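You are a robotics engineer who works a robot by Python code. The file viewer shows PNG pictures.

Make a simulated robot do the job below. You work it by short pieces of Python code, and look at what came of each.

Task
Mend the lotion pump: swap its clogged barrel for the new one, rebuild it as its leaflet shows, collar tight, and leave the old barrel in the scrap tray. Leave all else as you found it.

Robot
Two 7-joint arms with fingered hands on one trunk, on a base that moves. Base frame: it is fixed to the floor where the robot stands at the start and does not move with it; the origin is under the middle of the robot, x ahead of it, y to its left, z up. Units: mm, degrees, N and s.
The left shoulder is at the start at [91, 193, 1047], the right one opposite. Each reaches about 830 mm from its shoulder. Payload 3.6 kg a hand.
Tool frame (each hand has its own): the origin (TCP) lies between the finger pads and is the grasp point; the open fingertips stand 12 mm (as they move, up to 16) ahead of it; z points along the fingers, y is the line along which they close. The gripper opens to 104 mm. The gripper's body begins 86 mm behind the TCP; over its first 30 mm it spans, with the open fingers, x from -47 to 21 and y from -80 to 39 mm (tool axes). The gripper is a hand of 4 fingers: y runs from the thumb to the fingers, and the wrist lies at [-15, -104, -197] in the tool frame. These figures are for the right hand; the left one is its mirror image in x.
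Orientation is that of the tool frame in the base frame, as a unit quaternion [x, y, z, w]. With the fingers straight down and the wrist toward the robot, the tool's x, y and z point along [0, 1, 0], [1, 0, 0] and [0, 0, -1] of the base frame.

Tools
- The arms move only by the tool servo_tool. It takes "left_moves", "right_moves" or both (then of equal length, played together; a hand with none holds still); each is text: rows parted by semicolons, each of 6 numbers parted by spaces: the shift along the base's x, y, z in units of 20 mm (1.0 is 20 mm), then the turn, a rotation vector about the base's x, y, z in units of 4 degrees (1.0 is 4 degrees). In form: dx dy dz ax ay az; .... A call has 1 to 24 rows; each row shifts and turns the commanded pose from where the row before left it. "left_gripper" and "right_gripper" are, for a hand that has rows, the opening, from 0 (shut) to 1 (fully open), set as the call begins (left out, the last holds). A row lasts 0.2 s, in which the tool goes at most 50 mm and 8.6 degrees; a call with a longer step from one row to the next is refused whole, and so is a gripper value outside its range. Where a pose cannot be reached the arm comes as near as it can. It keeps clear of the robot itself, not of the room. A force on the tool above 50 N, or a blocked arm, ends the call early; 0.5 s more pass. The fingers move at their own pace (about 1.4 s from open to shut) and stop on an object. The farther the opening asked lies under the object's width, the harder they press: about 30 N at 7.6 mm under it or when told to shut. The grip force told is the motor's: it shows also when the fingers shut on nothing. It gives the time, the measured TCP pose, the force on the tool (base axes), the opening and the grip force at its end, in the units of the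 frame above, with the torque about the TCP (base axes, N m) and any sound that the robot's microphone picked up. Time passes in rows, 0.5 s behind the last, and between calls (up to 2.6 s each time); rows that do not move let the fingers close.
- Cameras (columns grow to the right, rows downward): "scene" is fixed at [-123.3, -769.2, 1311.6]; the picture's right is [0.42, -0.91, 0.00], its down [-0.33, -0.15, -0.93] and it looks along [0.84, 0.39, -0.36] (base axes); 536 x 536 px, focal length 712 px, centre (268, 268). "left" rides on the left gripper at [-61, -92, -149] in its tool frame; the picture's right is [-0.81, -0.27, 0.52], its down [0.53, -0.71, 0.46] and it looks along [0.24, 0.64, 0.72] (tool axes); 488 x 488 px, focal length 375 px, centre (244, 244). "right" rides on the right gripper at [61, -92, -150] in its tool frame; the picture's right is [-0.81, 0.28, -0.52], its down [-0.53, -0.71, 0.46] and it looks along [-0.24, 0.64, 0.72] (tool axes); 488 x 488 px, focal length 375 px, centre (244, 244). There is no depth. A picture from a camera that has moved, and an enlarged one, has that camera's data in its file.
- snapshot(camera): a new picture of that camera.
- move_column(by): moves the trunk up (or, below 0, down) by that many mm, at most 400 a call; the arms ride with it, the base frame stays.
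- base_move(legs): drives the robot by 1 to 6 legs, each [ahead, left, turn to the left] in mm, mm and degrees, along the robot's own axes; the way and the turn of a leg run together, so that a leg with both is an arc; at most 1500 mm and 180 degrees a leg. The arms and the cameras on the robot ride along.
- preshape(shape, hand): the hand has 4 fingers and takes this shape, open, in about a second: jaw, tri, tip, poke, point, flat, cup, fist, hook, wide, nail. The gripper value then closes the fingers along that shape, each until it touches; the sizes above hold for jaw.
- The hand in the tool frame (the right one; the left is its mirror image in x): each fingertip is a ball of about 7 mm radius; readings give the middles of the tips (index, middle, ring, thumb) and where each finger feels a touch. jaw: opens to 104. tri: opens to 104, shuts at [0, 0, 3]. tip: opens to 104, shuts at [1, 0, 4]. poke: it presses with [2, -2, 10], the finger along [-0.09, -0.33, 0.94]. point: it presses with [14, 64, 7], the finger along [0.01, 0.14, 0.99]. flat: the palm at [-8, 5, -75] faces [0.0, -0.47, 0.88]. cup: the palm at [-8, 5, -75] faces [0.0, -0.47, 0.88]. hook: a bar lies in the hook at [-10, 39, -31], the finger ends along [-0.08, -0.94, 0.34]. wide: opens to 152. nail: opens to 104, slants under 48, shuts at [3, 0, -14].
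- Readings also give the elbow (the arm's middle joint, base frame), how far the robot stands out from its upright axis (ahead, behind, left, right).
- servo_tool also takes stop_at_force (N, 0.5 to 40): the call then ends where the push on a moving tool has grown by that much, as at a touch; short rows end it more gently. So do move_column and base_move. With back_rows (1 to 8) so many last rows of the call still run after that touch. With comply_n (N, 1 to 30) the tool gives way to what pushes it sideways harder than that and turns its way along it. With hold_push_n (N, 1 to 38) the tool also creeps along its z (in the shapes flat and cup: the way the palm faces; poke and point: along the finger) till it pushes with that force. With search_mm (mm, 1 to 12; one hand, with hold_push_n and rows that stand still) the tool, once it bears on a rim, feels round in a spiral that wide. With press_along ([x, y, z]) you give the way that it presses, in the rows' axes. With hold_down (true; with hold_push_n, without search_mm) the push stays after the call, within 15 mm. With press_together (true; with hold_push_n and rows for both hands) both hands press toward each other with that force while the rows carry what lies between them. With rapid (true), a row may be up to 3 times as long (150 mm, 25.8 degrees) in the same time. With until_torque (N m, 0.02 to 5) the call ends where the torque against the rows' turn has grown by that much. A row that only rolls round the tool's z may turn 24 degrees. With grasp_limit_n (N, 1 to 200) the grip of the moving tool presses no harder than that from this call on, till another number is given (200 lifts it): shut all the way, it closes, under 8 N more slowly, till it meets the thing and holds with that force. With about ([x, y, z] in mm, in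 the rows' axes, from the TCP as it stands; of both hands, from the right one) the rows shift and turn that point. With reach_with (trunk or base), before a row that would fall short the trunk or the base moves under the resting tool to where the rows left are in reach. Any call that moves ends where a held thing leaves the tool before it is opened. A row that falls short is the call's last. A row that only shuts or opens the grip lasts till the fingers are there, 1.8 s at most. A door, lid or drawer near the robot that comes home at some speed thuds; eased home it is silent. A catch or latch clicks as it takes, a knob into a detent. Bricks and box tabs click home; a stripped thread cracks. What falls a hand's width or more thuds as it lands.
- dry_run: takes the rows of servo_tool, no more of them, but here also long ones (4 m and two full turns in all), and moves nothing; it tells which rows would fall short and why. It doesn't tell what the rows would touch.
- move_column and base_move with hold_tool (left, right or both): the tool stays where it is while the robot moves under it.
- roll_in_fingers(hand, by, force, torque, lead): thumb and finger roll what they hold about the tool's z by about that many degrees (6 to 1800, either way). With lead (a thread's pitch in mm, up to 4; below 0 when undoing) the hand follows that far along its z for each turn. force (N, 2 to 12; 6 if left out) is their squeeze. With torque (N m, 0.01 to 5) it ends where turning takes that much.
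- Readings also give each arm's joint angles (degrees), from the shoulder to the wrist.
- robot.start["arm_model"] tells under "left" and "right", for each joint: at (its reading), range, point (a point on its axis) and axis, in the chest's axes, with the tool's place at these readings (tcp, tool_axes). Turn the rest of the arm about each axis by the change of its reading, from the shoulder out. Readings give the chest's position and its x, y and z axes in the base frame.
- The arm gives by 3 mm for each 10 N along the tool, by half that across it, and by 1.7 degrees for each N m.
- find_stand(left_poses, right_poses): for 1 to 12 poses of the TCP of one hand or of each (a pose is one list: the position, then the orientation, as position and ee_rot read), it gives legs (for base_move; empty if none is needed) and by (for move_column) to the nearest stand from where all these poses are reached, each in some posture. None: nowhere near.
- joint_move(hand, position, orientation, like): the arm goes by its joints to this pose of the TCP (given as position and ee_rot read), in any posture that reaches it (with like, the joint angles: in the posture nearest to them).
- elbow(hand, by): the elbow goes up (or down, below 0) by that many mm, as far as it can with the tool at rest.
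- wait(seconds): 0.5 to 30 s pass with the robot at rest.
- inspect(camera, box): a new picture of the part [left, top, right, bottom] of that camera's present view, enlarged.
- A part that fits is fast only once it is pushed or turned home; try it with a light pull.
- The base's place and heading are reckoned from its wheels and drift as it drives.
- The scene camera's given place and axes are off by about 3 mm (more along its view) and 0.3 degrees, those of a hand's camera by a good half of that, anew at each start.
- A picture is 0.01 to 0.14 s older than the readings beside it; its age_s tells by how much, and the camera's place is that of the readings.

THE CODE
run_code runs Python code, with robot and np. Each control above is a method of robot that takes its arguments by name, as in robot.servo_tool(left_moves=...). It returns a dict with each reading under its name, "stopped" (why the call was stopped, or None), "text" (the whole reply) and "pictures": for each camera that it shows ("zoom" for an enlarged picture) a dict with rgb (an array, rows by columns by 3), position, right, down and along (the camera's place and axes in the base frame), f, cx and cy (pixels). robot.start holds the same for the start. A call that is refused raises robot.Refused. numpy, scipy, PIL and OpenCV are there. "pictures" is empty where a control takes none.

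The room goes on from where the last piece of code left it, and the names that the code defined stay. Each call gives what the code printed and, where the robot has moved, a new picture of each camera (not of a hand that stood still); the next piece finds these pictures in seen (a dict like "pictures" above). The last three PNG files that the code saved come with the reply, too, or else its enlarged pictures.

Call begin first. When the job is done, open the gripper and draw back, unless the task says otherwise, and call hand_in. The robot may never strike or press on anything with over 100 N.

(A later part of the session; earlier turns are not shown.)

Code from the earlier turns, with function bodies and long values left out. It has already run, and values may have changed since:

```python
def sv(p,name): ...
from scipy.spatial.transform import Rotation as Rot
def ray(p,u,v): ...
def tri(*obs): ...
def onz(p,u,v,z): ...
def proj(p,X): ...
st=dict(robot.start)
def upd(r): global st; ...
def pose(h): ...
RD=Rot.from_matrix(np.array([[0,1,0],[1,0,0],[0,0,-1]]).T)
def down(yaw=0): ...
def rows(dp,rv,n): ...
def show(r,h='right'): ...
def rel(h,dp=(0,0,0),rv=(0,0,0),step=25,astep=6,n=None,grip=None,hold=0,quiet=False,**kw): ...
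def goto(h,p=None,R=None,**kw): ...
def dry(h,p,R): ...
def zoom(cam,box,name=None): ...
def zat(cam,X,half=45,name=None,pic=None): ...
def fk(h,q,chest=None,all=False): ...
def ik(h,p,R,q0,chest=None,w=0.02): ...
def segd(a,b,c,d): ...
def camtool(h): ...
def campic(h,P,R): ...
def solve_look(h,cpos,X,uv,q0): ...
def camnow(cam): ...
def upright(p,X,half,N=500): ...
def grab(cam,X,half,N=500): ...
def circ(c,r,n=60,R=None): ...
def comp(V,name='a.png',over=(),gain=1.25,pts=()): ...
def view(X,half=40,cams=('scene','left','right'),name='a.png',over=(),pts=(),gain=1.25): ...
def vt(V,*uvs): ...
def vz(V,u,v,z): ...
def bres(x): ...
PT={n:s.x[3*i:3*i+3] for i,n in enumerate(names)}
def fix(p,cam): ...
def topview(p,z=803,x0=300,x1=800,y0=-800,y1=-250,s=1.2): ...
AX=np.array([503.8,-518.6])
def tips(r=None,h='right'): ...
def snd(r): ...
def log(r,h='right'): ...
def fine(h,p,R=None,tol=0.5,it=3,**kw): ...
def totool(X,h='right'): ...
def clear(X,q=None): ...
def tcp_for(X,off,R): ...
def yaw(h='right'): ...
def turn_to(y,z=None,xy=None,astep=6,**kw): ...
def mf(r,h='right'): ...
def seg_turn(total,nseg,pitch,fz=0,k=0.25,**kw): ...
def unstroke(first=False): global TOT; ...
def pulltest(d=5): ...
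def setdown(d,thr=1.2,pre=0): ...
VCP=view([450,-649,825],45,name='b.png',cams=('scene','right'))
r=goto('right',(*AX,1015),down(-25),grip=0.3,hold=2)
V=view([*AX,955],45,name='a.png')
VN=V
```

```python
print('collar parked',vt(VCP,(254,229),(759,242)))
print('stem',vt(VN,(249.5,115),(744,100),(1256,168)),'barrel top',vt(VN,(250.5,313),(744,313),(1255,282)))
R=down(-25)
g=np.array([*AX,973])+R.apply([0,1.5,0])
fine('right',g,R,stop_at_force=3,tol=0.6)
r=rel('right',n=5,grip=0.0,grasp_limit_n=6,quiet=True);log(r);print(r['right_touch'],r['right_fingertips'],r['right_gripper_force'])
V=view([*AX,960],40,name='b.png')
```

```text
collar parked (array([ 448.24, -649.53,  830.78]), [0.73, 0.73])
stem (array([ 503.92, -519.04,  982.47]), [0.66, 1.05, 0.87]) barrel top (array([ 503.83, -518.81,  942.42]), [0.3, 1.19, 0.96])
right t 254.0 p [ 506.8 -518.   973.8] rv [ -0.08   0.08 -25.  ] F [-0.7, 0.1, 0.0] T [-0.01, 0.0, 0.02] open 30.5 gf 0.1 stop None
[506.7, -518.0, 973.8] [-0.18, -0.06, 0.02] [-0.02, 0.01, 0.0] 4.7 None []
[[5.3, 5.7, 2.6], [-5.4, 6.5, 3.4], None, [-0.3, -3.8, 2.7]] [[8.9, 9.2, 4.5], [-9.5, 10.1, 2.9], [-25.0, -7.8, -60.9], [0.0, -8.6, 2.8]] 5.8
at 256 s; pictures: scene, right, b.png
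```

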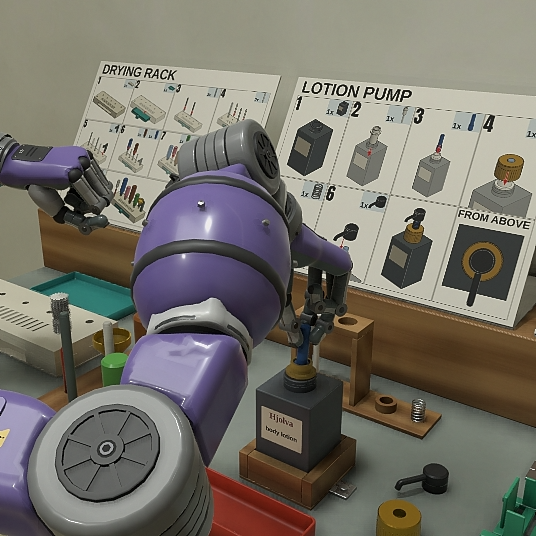

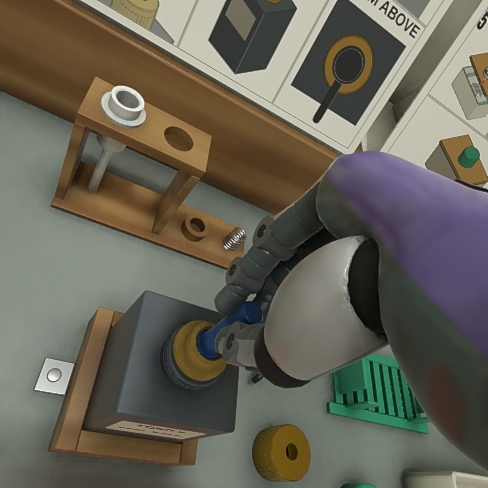

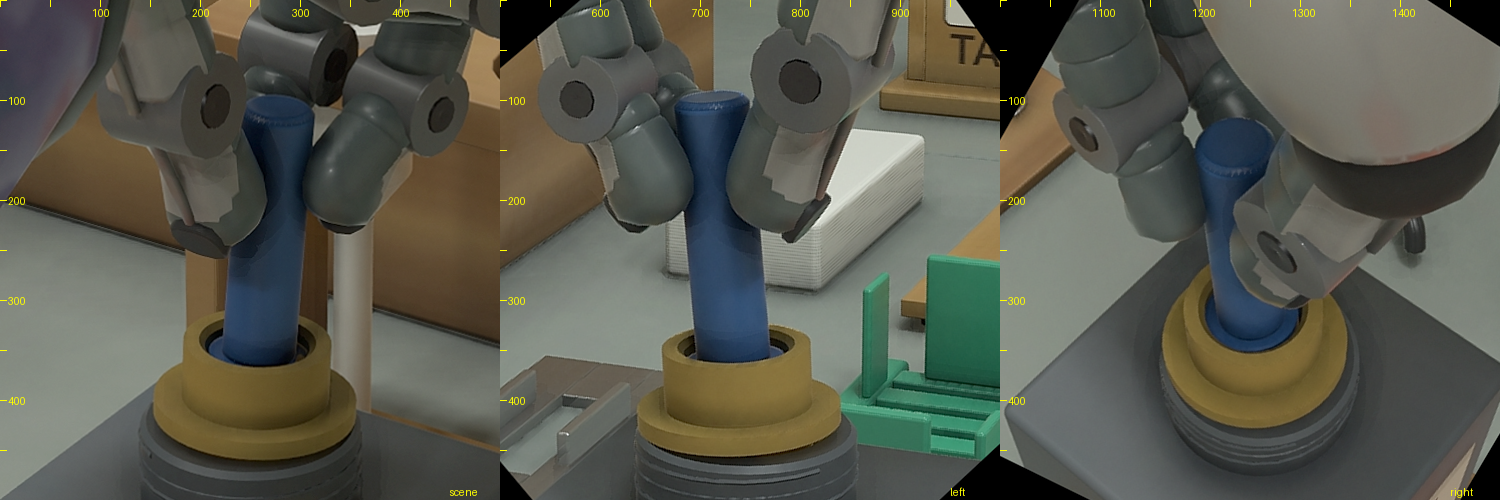

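```python
def fine(h,p,R=None,tol=0.5,it=5,verbose=False,**kw):
    for i in range(it):
        p0,R0_=pose(h);e=np.array(p,float)-p0
        rv=np.zeros(3) if R is None else (R*R0_.inv()).as_rotvec(degrees=True)
        if verbose:print('  e',e,rv)
        if np.max(np.abs(e[:2]))<tol and abs(e[2])<1.0 and np.linalg.norm(rv)<0.6:break
        k=0.65 if np.linalg.norm(e)<3 else 1
        if np.linalg.norm(rv)<0.5: rv=rv*0
        r=rel(h,e*k,rv*k,step=5,hold=2,quiet=True,**kw)
        if r['stopped']:print('STOP',r['stopped']);break
    show(st,h)
r=rel('right',R.apply([0,-3,0]),n=3,hold=1,quiet=True);log(r)
r=rel('right',n=3,grip=0.22,quiet=True);log(r)
g=np.array([*AX,973])+R.apply([0,-1.0,0])
fine('right',g,R,tol=0.4,verbose=True)
V=view([*AX,960],40,name='a.png')
r=rel('right',n=5,grip=0.0,grasp_limit_n=6,quiet=True);log(r);print(r['right_touch'],r['right_fingertips'],r['right_gripper_force'])
V=view([*AX,960],40,name='b.png')
```

```text
[503.8, -517.6, 973.5] [-0.2, -0.7, 0.1] [0.01, 0.03, 0.0] 3.3 None []
[503.8, -517.7, 973.3] [0.27, -0.04, -0.15] [0.01, 0.02, -0.05] 21.0 None []
  e [-0.91 -0.48 -0.3 ] [ 0.06 -0.1   0.  ]
  e [ 1.39 -0.28 -0.7 ] [ 0.12 -0.19  0.  ]
  e [ 1.59 -0.18  0.4 ] [ 0.12 -0.19  0.  ]
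  e [-0.51 -0.88  1.6 ] [ 0.06 -0.1   0.  ]
  e [-0.91  1.02 -1.9 ] [ 0.06 -0.1   0.  ]
right t 262.2 p [ 503.2 -518.   973.3] rv [ -0.08   0.08 -25.  ] F [0.4, -0.8, 0.6] T [0.04, 0.01, 0.0] open 21.0 gf 0.1 stop None
[503.1, -518.1, 973.3] [-0.02, -0.01, 0.02] [-0.02, -0.03, 0.02] 5.7 None []
[[5.6, 4.4, 3.9], [-4.5, 4.7, 4.7], None, [-0.4, -4.3, 2.6]] [[9.2, 7.6, 3.6], [-7.5, 8.6, 3.6], [-24.9, -5.6, -63.3], [1.7, -11.2, 3.3]] 5.5
at 264 s; pictures: scene, a.png, b.png
```

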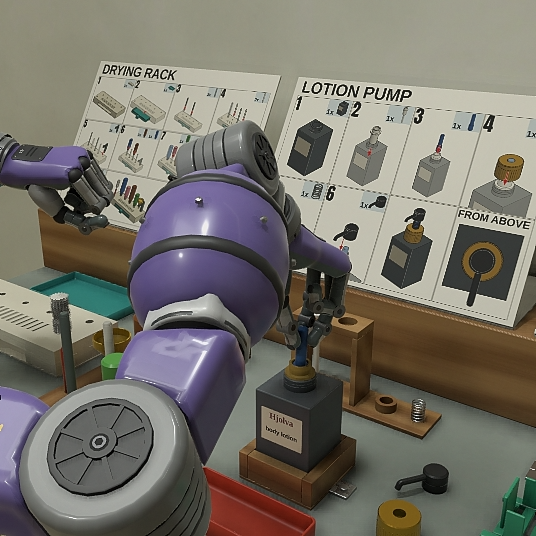

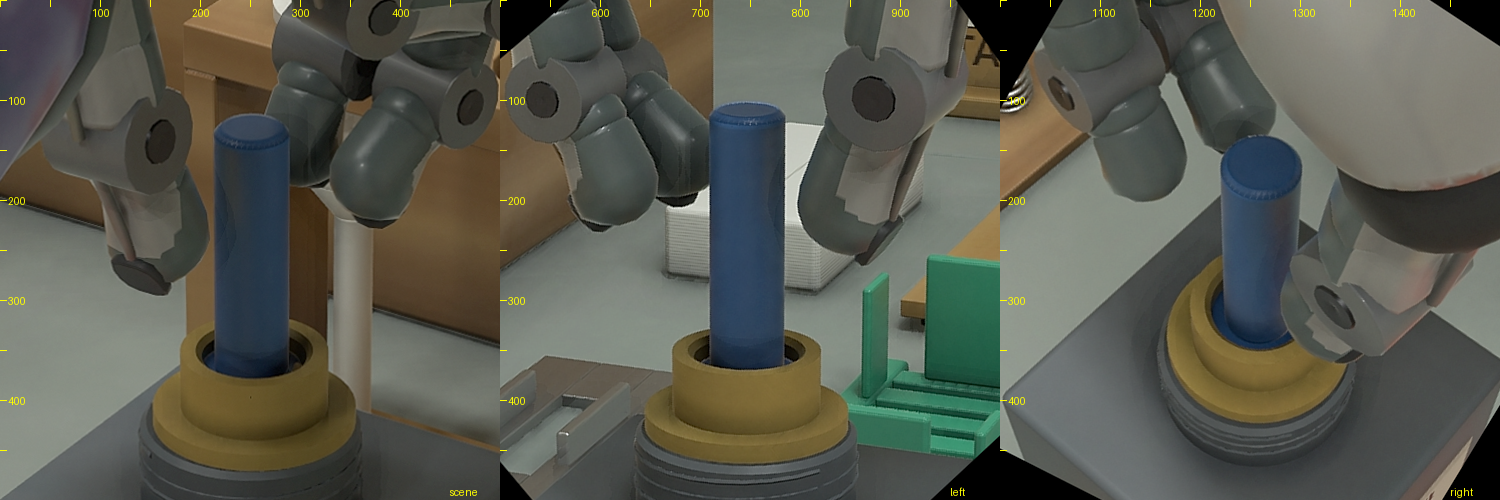

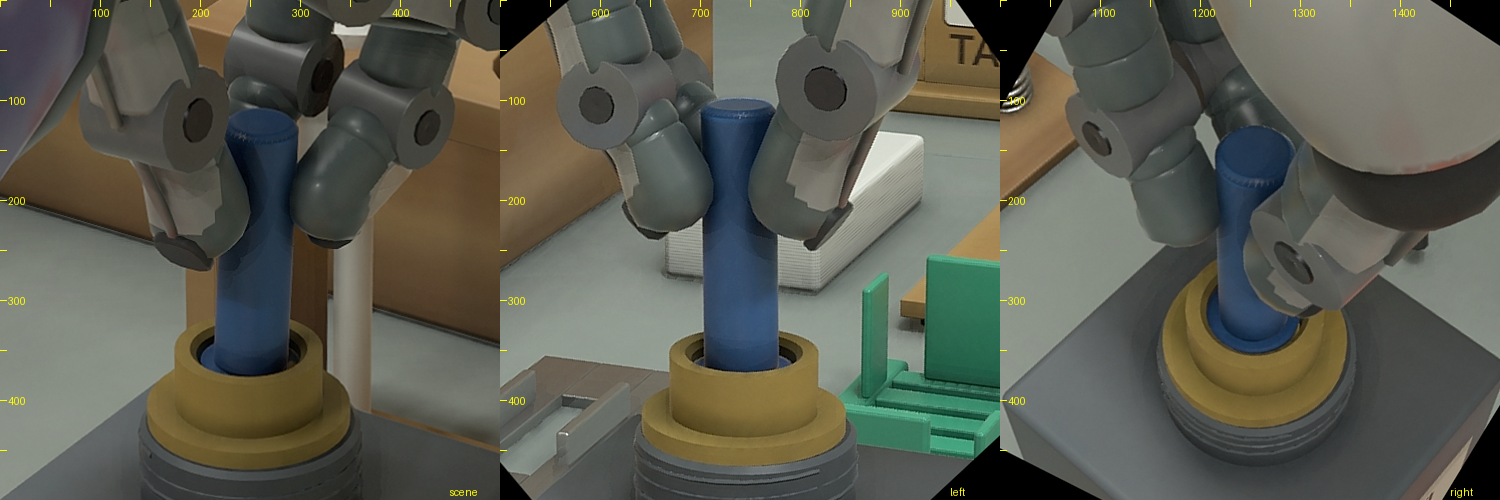

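```python
r=rel('right',(0,0,10),step=2,hold=2,stop_at_force=2.5,quiet=True);log(r)
V=view([*AX,960],40,name='a.png')
```

```text
[501.8, -519.0, 982.8] [0.36, 0.33, 0.25] [0.0, 0.0, 0.0] 5.2 None []
at 266 s; pictures: scene, right, a.png
```

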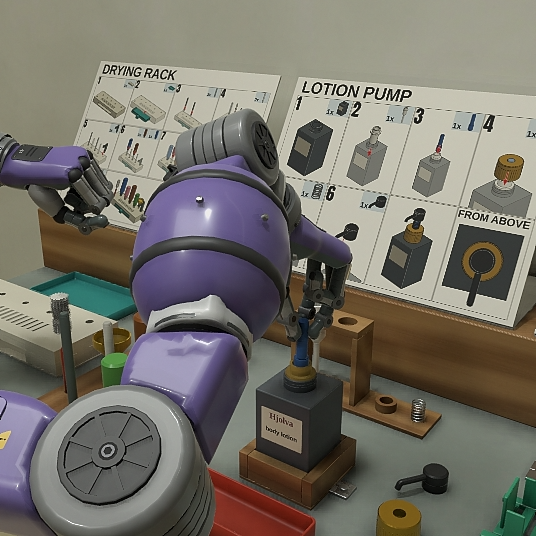

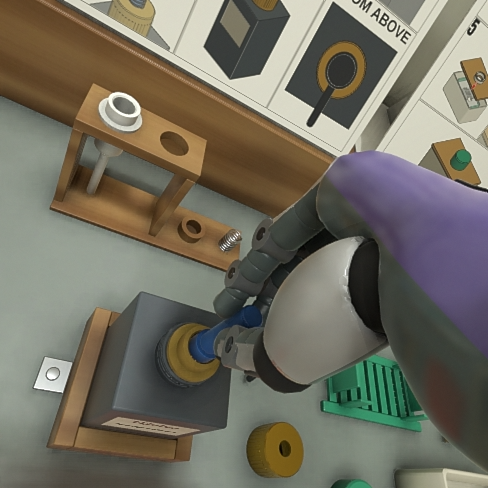

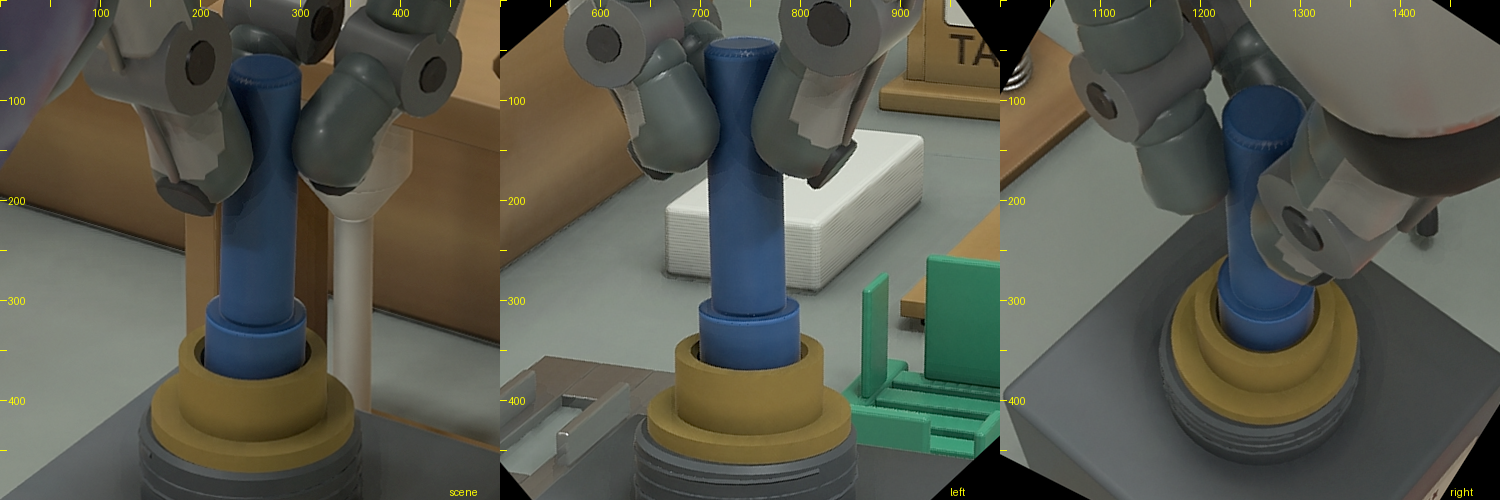

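```python
r=rel('right',(0,0,14),step=2,hold=1,stop_at_force=2.5,quiet=True);log(r)
r=rel('right',(0,0,12),step=3,hold=2,stop_at_force=2.5,quiet=True);log(r)
V=view([*AX,978],50,name='a.png')
```

```text
[503.5, -518.9, 994.8] [-0.8, 0.1, 0.3] [0.0, -0.01, -0.03] 5.2 None []
[501.8, -519.3, 1009.0] [0.39, -0.22, -0.52] [0.03, -0.03, -0.01] 4.9 None []
at 269 s; pictures: scene, right, a.png
```

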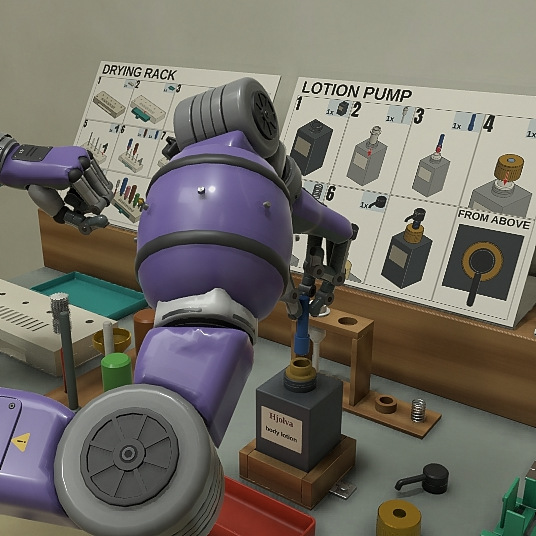

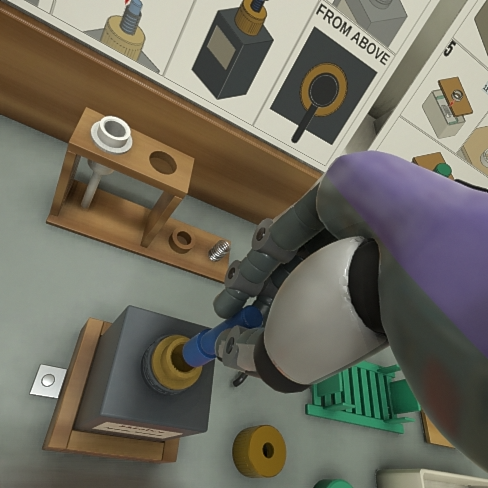

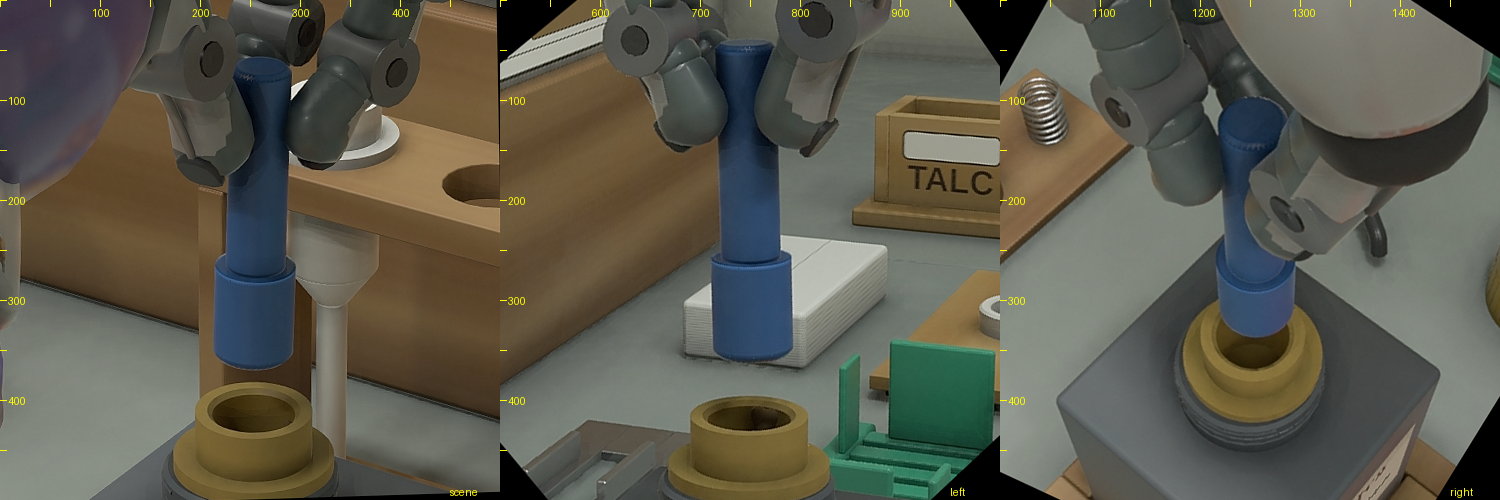

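```python
top,e1=vt(V,(262.5,68),(744,46));bot,e2=vt(V,(253.5,351),(753,349));print(top,e1,bot,e2)
PB=totool(bot);PTP=totool(top);print(PB,PTP)
def upright_R(axis_tool,y):
    R=down(y);a=R.apply(axis_tool);a=a/np.linalg.norm(a)
    if a[2]>0:a=-a
    c=np.cross(a,[0,0,-1.]);return Rot.from_rotvec(c/np.linalg.norm(c)*np.arcsin(np.linalg.norm(c)))*R
R=upright_R(PB-PTP,-10);print((R*RD.inv()).as_rotvec(degrees=True))
RING=PT['ring'].copy()
r=rel('right',(0,0,20),quiet=True)
r=goto('right',tcp_for([RING[0]-10,RING[1]-10,975],PB,R),R,hold=1);print(r['right_joint angles'],r['right_elbow'])
r=goto('right',tcp_for([RING[0],RING[1],890],PB,R),R,step=12,stop_at_force=4,hold=2);print(r['right_joint angles'],clear([*AX,943]))
V=view([RING[0],RING[1],920],90,name='a.png')
```

```text
[ 505.11 -520.87 1018.18] [0.66, 0.66] [ 503.11 -519.86  956.36] [0.57, 0.57]
[ 0.05  1.43 52.64] [-0.03  3.67 -9.18]
[ -0.25  -2.06 -10.  ]
right t 271.9 p [ 655.  -585.3 1028.4] rv [ -0.24  -1.87 -10.06] F [-0.2, 0.1, -0.1] T [-0.02, -0.03, 0.01] open 4.2 gf 5.8 stop None
[123.6, 48.8, -28.2, 43.7, 46.2, -88.1, -11.3] [328.4, -465.6, 1073.4]
right t 275.9 p [ 663.4 -575.6  944.9] rv [ -0.16  -1.95 -10.14] F [-0.4, -0.6, -0.2] T [0.01, 0.0, -0.02] open 4.2 gf 6.1 stop None
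[105.8, 51.9, -23.9, 55.1, 50.0, -81.5, -5.6] {'ball': 88, 'wrist': 158, 'w2': 137, 'cam': 138, 'el': array([ 309., -478., 1011.])}
at 276 s; pictures: scene, right, a.png
```

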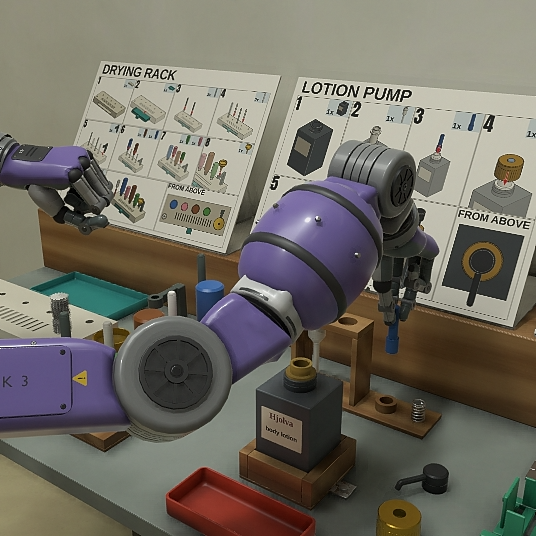

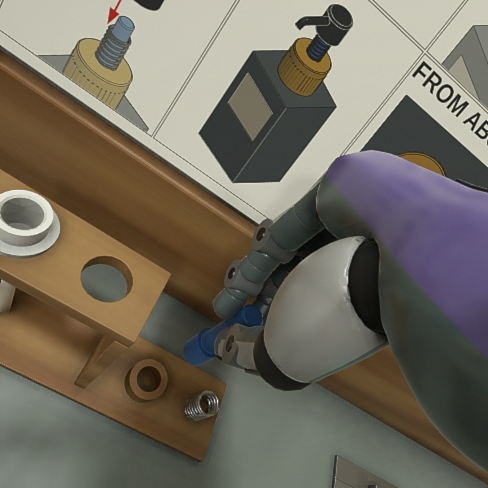

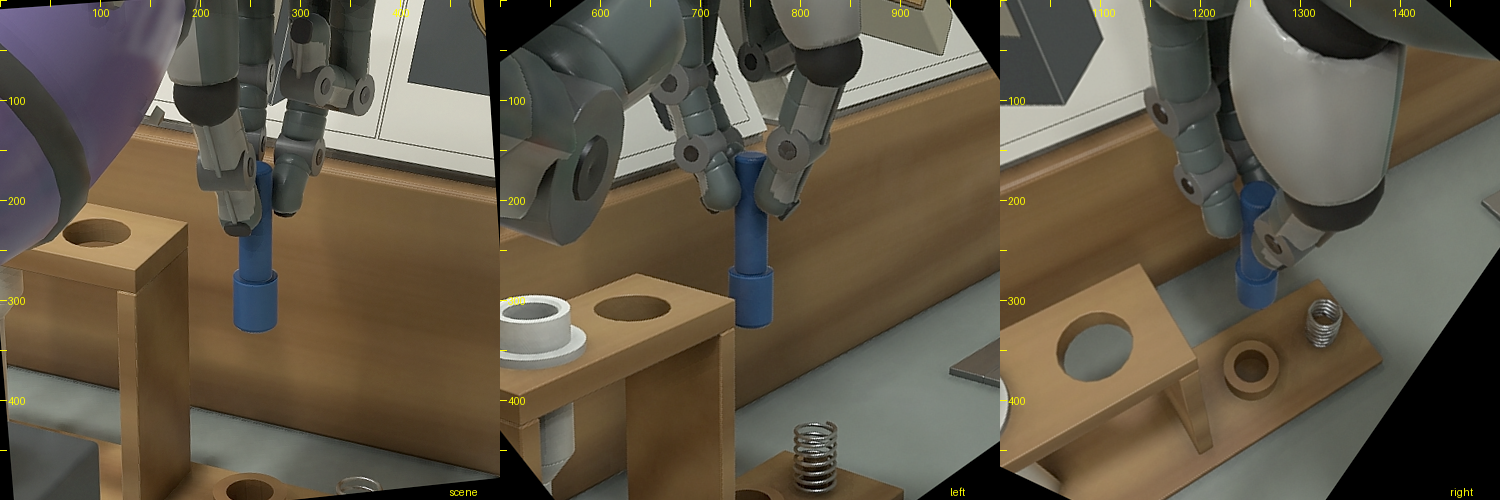

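```python
r=upd(robot.elbow(hand='right',by=70));print(r['right_joint angles'],r['right_elbow'])
r=goto('right',tcp_for([RING[0],RING[1],826],PB,R),R,step=8,stop_at_force=3,hold=2);print(r['right_joint angles'],clear([*AX,943]))
V=view([RING[0],RING[1],828],30,name='a.png')
V2=view([RING[0],RING[1],900],90,name='b.png')
```

```text
[133.0, 62.8, -83.5, 55.2, 83.8, -64.0, 2.3] [276.6, -502.4, 1071.9]
right t 281.3 p [ 663.5 -572.3  877. ] rv [ -0.24  -1.87 -10.06] F [1.0, -0.6, -0.7] T [-0.02, -0.03, 0.0] open 3.4 gf 5.1 stop None
[126.6, 65.1, -87.4, 59.3, 85.3, -54.7, 5.2] {'ball': 69, 'wrist': 95, 'w2': 85, 'cam': 83, 'el': array([ 268., -509., 1054.])}
at 281 s; pictures: scene, right, a.png, b.png
```

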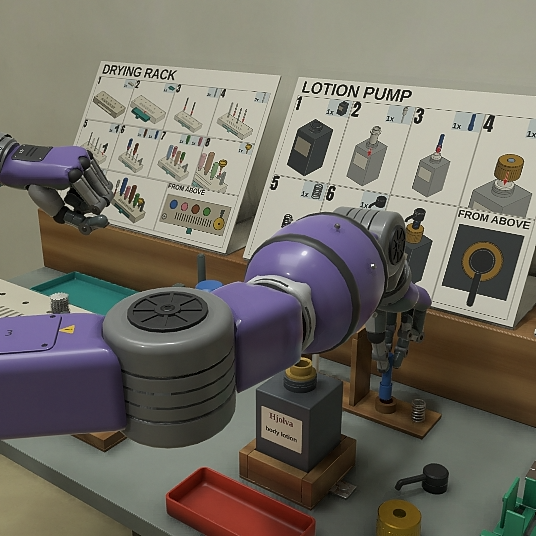

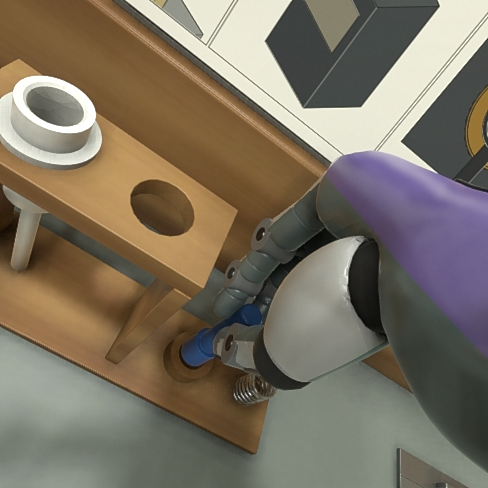

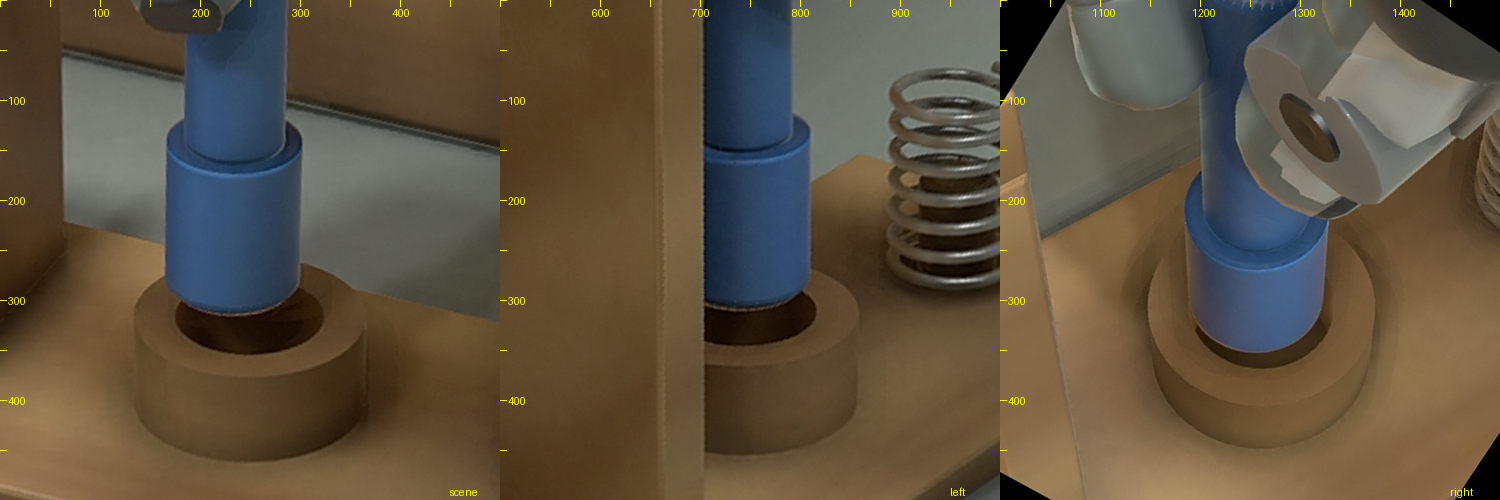

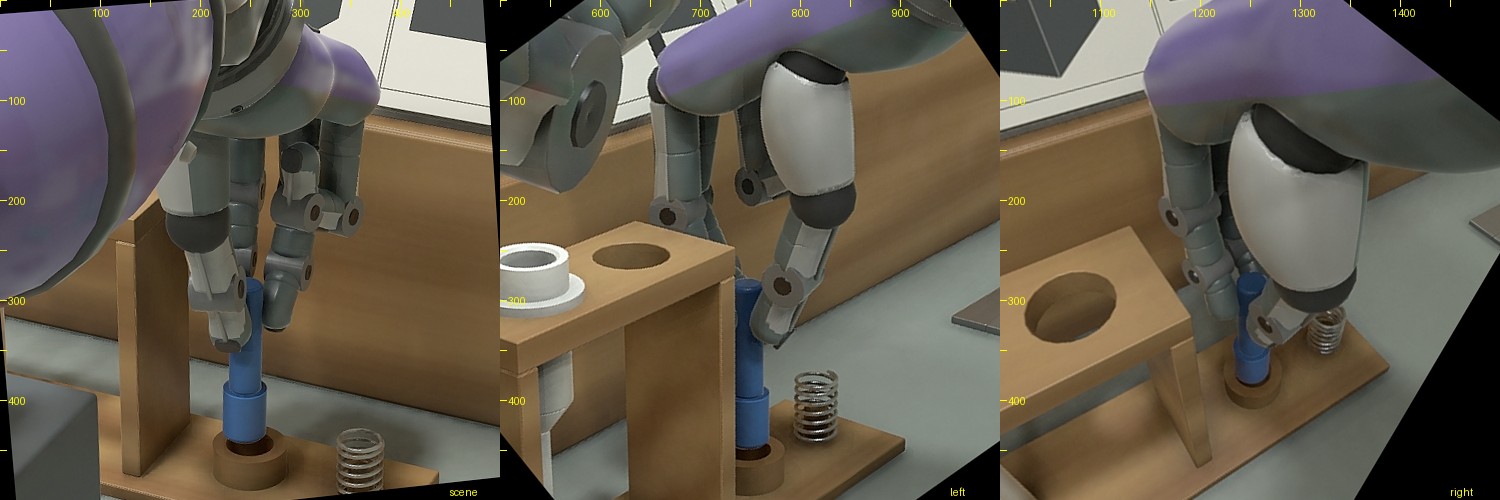

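```python
def hshift(V,X,**du):
    A=[];b=[]
    for c,d in du.items():
        p=V[c];D=np.linalg.norm(np.array(X)-p['position']);A.append(p['right'][:2]);b.append(d*D/p['f'])
    return np.r_[np.linalg.lstsq(np.array(A),np.array(b),rcond=None)[0],0]
d=hshift(V,RING,scene=17,left=-0.5);print(d)
r=rel('right',d+[0,0,-2],n=2,hold=2,quiet=True);log(r)
V=view([RING[0],RING[1],828],30,name='a.png')
```

```text
[ 1.01 -1.86  0.  ]
[664.9, -573.8, 874.8] [0.25, 0.1, 0.18] [-0.01, 0.03, 0.03] 0.9 None []
at 282 s; pictures: scene, a.png
```

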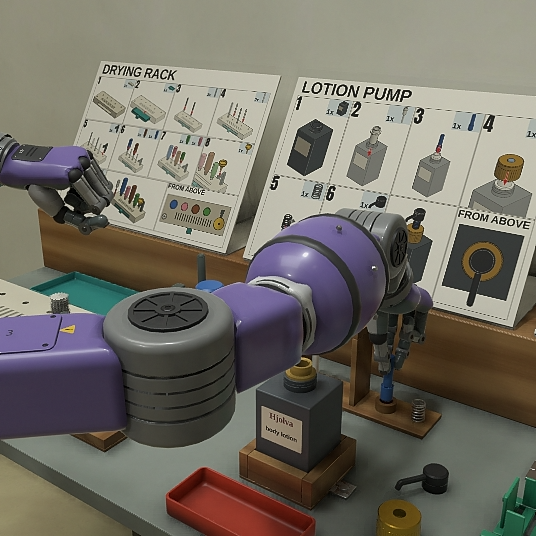

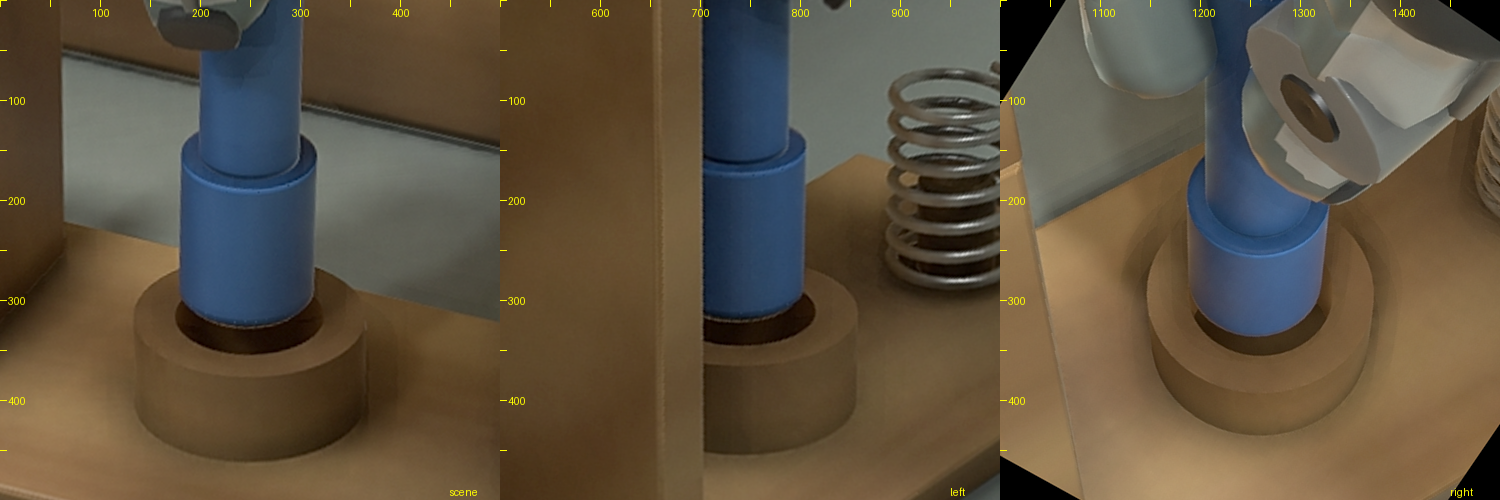

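```python
print(st['right_fingertips'],st['right_touch'])
d=hshift(V,RING,scene=3,left=4);print(d)
r=rel('right',d,n=1,hold=1,quiet=True)
r=rel('right',(0,0,-18),step=1,stop_at_force=1.8,quiet=True);log(r)
r=upd(robot.wait(seconds=0.6));log(r)
V=view([RING[0],RING[1],835],40,name='a.png')
```

```text
[[7.6, 6.6, 3.5], [-8.8, 7.6, 3.7], [-25.2, -4.5, -66.1], [0.7, -9.9, 3.0]] [[5.2, 3.9, 3.9], [-5.9, 5.0, 3.9], None, [-0.5, -3.7, 3.4]]
[-0.31 -0.45  0.  ]
[663.1, -575.2, 860.8] [-0.7, -0.5, 0.7] [-0.01, 0.01, -0.03] 1.0 stopped in row 17 (right hand): the force on the tool changed by as much as was asked; the commanded pose now lies on the row's line, as far along as the tool got []
[663.2, -575.1, 860.8] [-0.14, -0.33, 0.71] [0.0, -0.03, -0.01] 1.0 None []
at 288 s; pictures: scene, right, a.png
```

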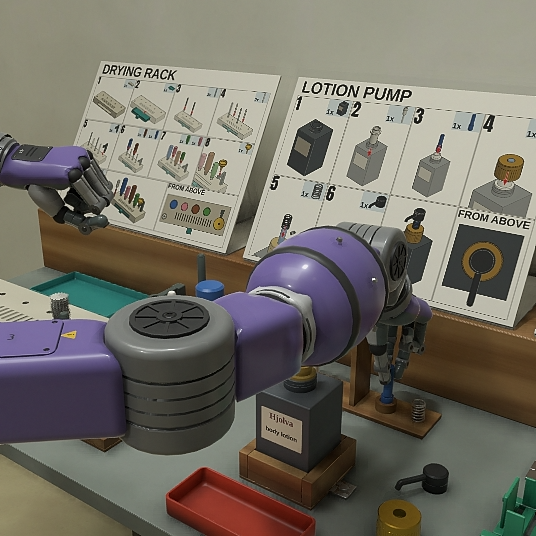

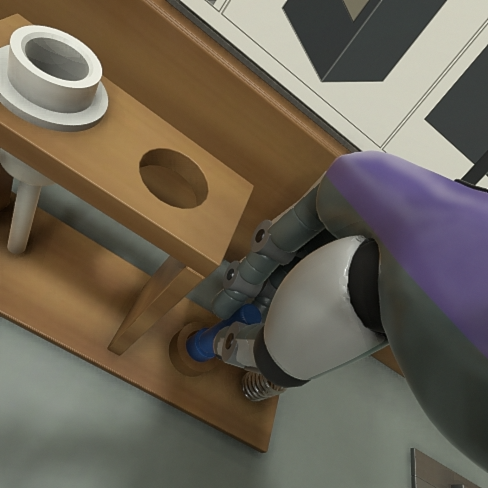

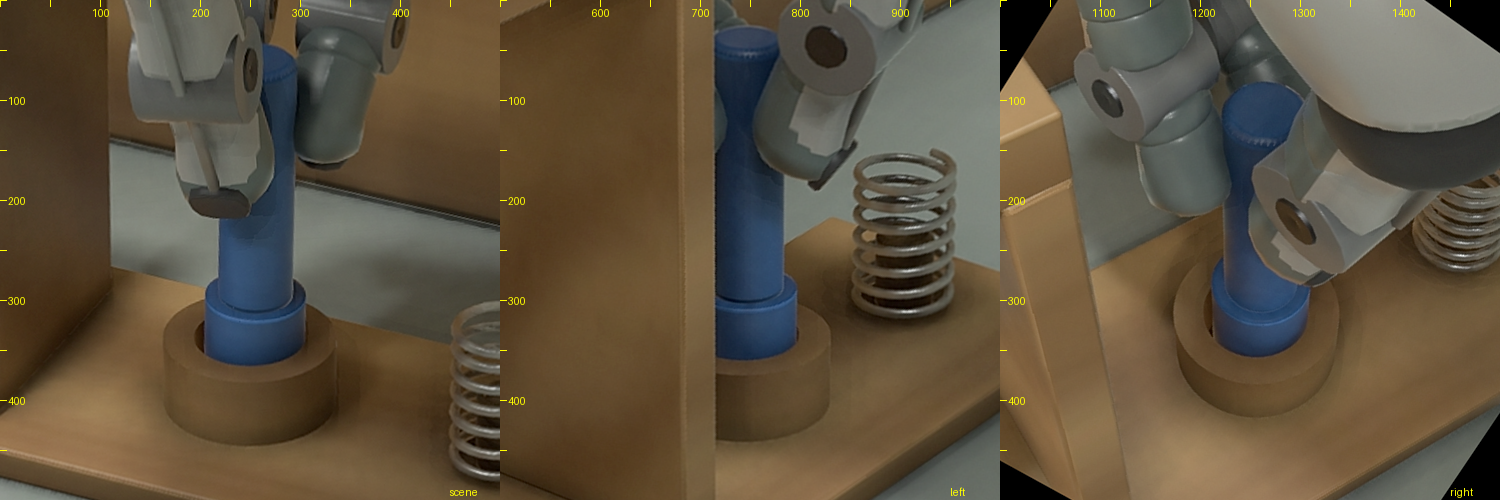

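```python
PISPARK=pose('right')
r=rel('right',n=3,grip=0.22,quiet=True);log(r)
r=rel('right',(0,0,30),step=6,hold=1,quiet=True,stop_at_force=3);log(r)
VPI=view([RING[0],RING[1],840],45,name='a.png')
r=rel('right',(-5,-3,110),step=15,quiet=True);log(r)
R=down(-25)
r=goto('right',(*AX,1000),R,grip=0.42,hold=2);print(r['right_joint angles'],r['right_elbow'])
r=goto('right',(*AX,960),R,step=10,hold=2)
V=view([*AX,945],40,name='b.png')
```

```text
[663.2, -575.2, 860.5] [-0.14, 0.31, 0.37] [0.0, -0.02, -0.02] 21.3 None []
[663.5, -574.3, 891.4] [-0.8, 0.1, -0.2] [0.04, 0.05, 0.02] 21.3 None []
[659.3, -578.2, 1001.7] [0.2, 0.6, -0.2] [0.02, 0.0, 0.01] 21.3 None []
right t 295.0 p [ 503.9 -519.4  997.9] rv [  0.25  -0.25 -25.16] F [0.3, -0.5, -0.1] T [0.01, 0.03, -0.01] open 42.0 gf 0.0 stop None
[142.5, 87.5, -80.1, 105.4, 73.3, -87.7, 39.9] [147.5, -548.4, 1065.5]
right t 296.2 p [ 503.6 -518.3  960. ] rv [ -0.16   0.33 -25.07] F [-0.4, 0.2, -0.7] T [0.0, 0.02, -0.02] open 42.0 gf 0.0 stop None
at 296 s; pictures: scene, right, a.png, b.png
```

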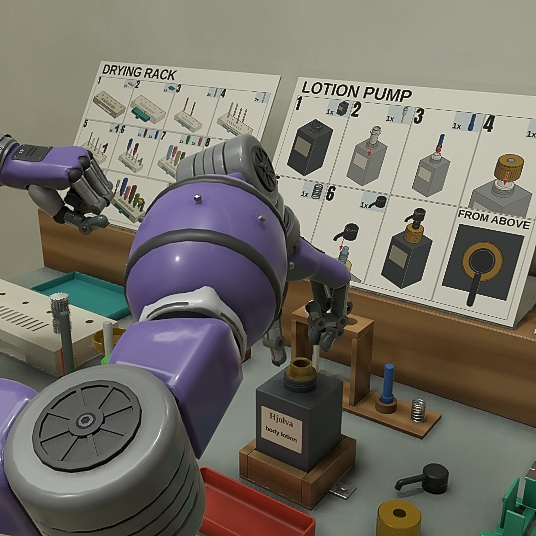

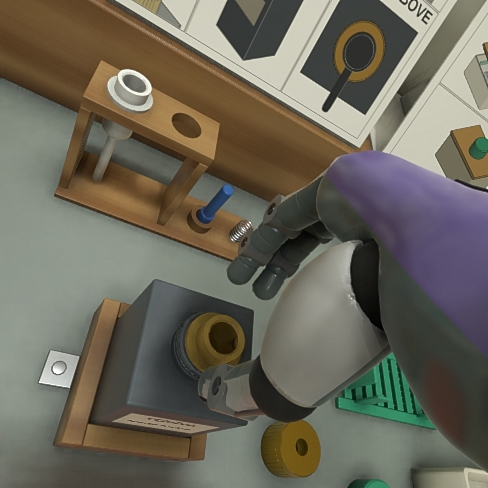

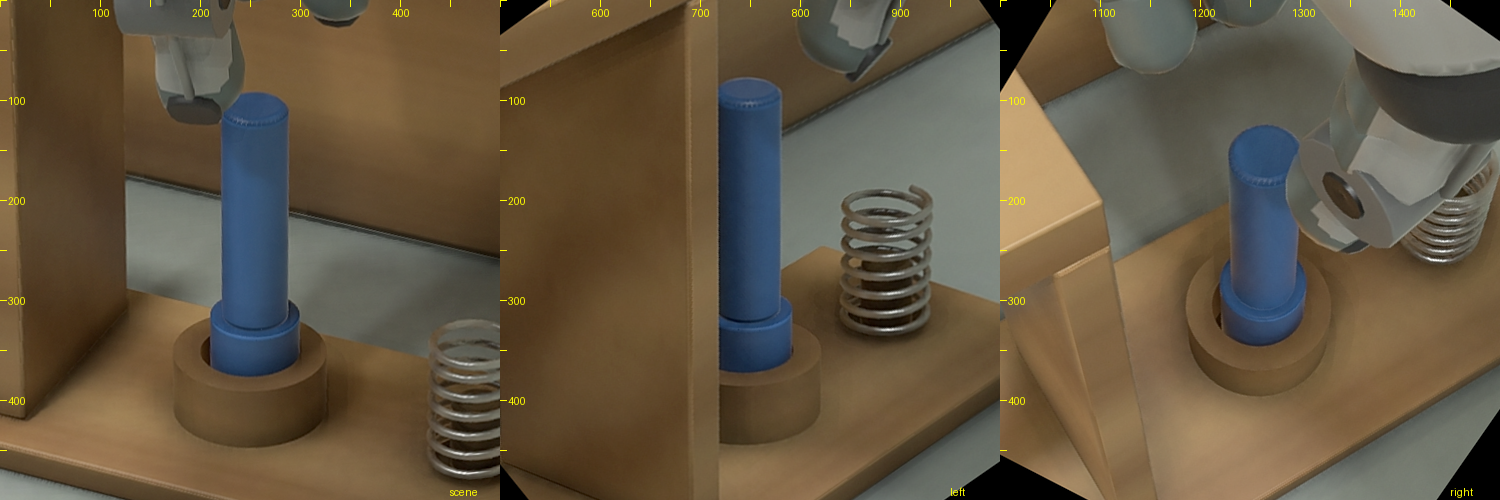

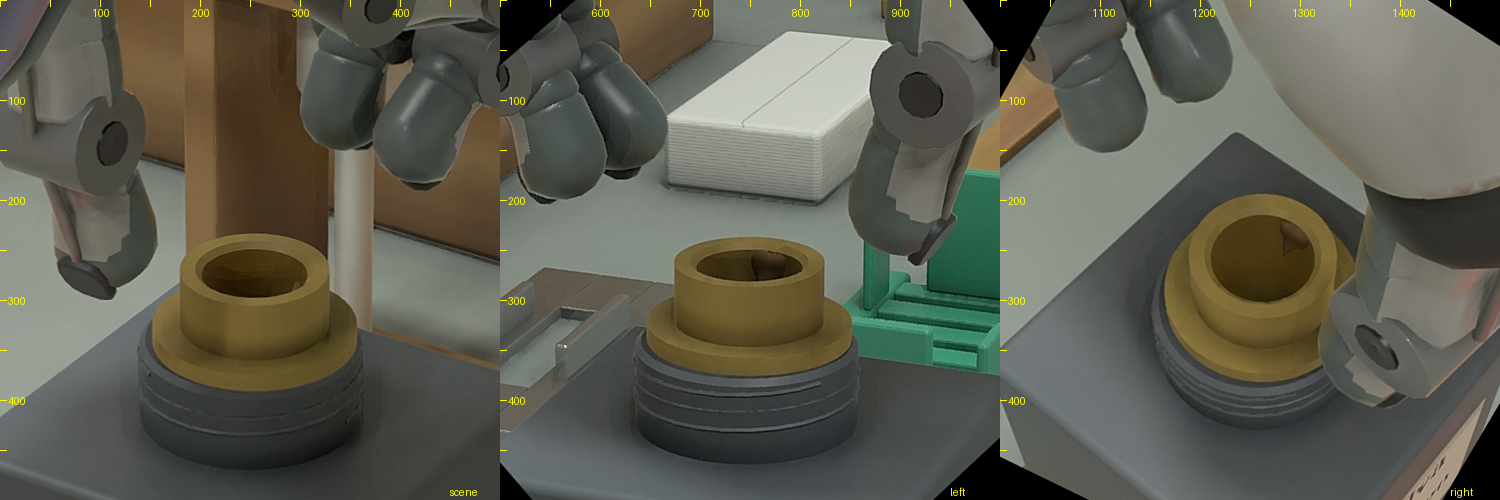

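```python
print('piston parked',vt(VPI,(255,106),(748,91),(1264,152)))
r=rel('right',(0,-0.5,-16.5),step=3,hold=2,stop_at_force=2.5,quiet=True);log(r)
r=rel('right',n=4,grip=0.0,grasp_limit_n=9,quiet=True);log(r);print(r['right_touch'],r['right_fingertips'],r['right_gripper_force'])
V=view([*AX,940],40,name='a.png')
r=rel('right',(0,0,12),step=2,hold=2,stop_at_force=3,quiet=True);log(r)
V=view([*AX,940],40,name='b.png')
```

```text
piston parked (array([ 666.82, -576.01,  870.11]), [0.47, 1.21, 1.12])
[504.5, -519.0, 943.3] [0.08, -0.18, 0.08] [0.01, 0.02, 0.0] 42.0 None []
[504.3, -519.0, 943.5] [-0.12, 0.18, 0.12] [0.02, -0.01, 0.0] 14.8 None []
[[7.2, 8.9, 5.0], [-5.7, 10.4, 4.5], None, [-0.1, -12.0, 2.9]] [[9.6, 12.8, 4.1], [-8.8, 14.6, 4.1], [-25.4, -6.4, -63.9], [0.6, -16.8, 3.0]] 8.4
[504.8, -517.9, 956.0] [-0.11, 0.52, -0.54] [-0.05, 0.0, 0.0] 14.8 None []
at 302 s; pictures: scene, right, a.png, b.png
```

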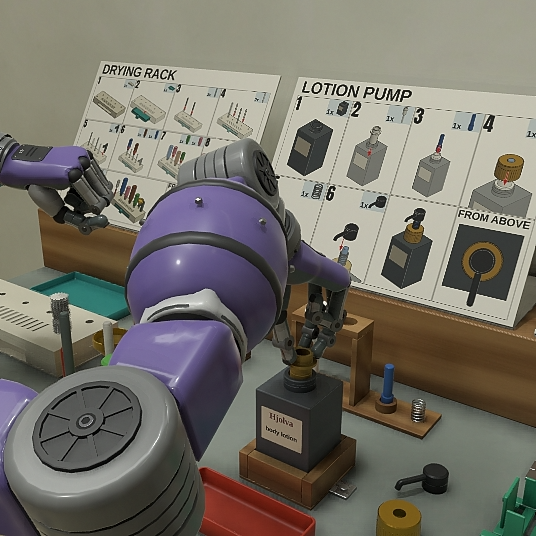

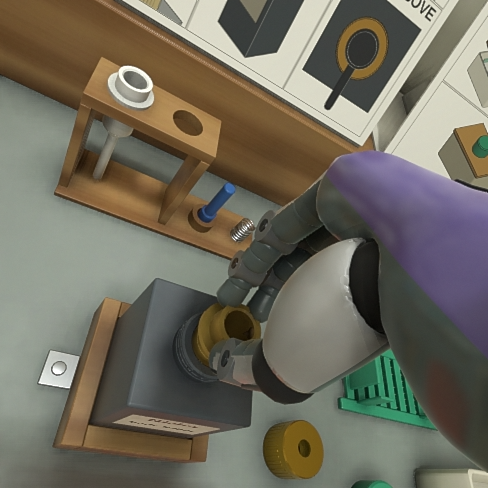

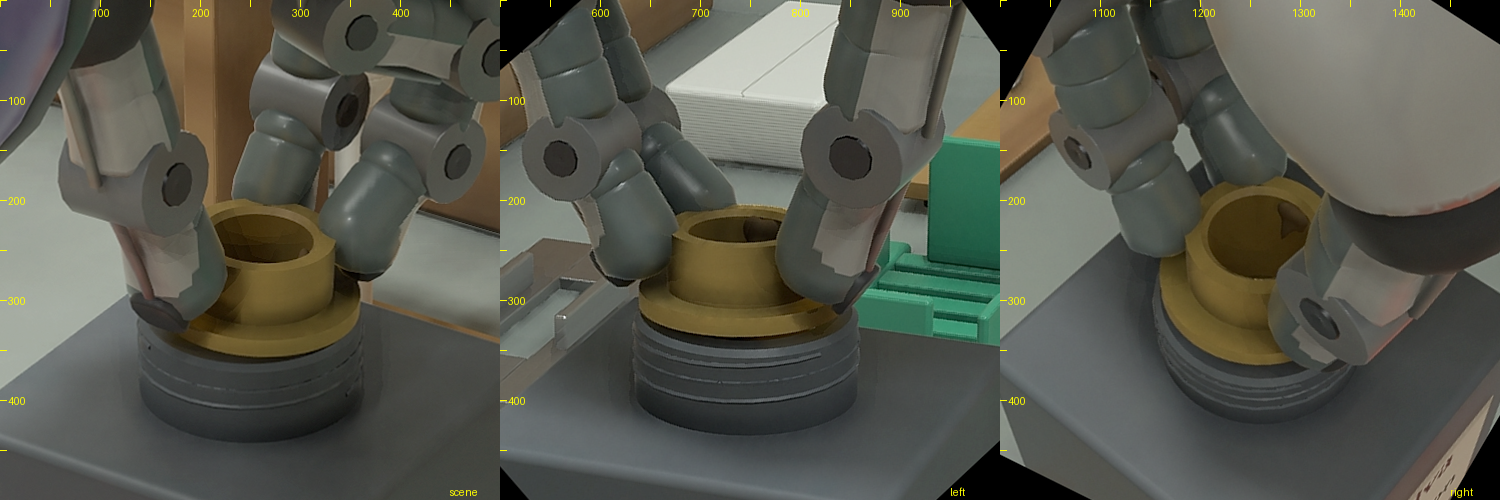

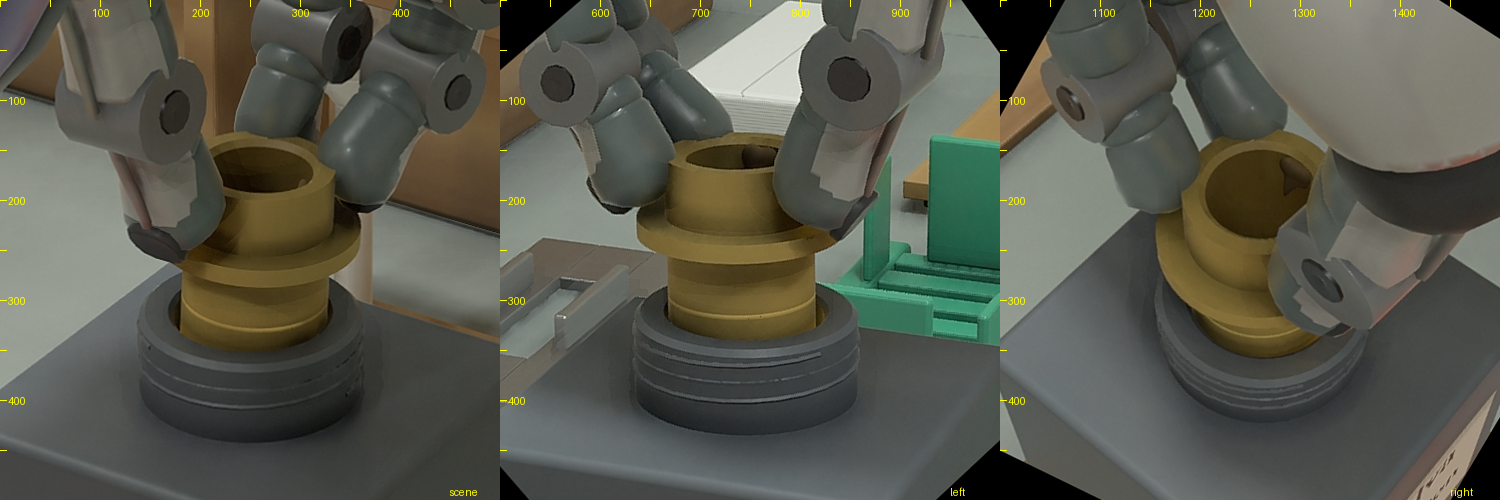

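```python
r=rel('right',(0,0,30),step=3,hold=0,stop_at_force=3,quiet=True);log(r)
r=rel('right',(0,0,90),step=6,hold=2,stop_at_force=3,quiet=True);log(r)
V=view([*AX,1005],90,name='a.png')
VNECK=view([*AX,930],30,name='b.png')
```

```text
[504.2, -518.6, 987.1] [0.3, 1.3, -0.2] [0.02, 0.04, 0.0] 14.8 None []
[504.3, -517.5, 1077.0] [-0.15, -0.1, 0.17] [0.01, 0.0, 0.0] 14.8 None []
at 309 s; pictures: scene, right, a.png, b.png
```

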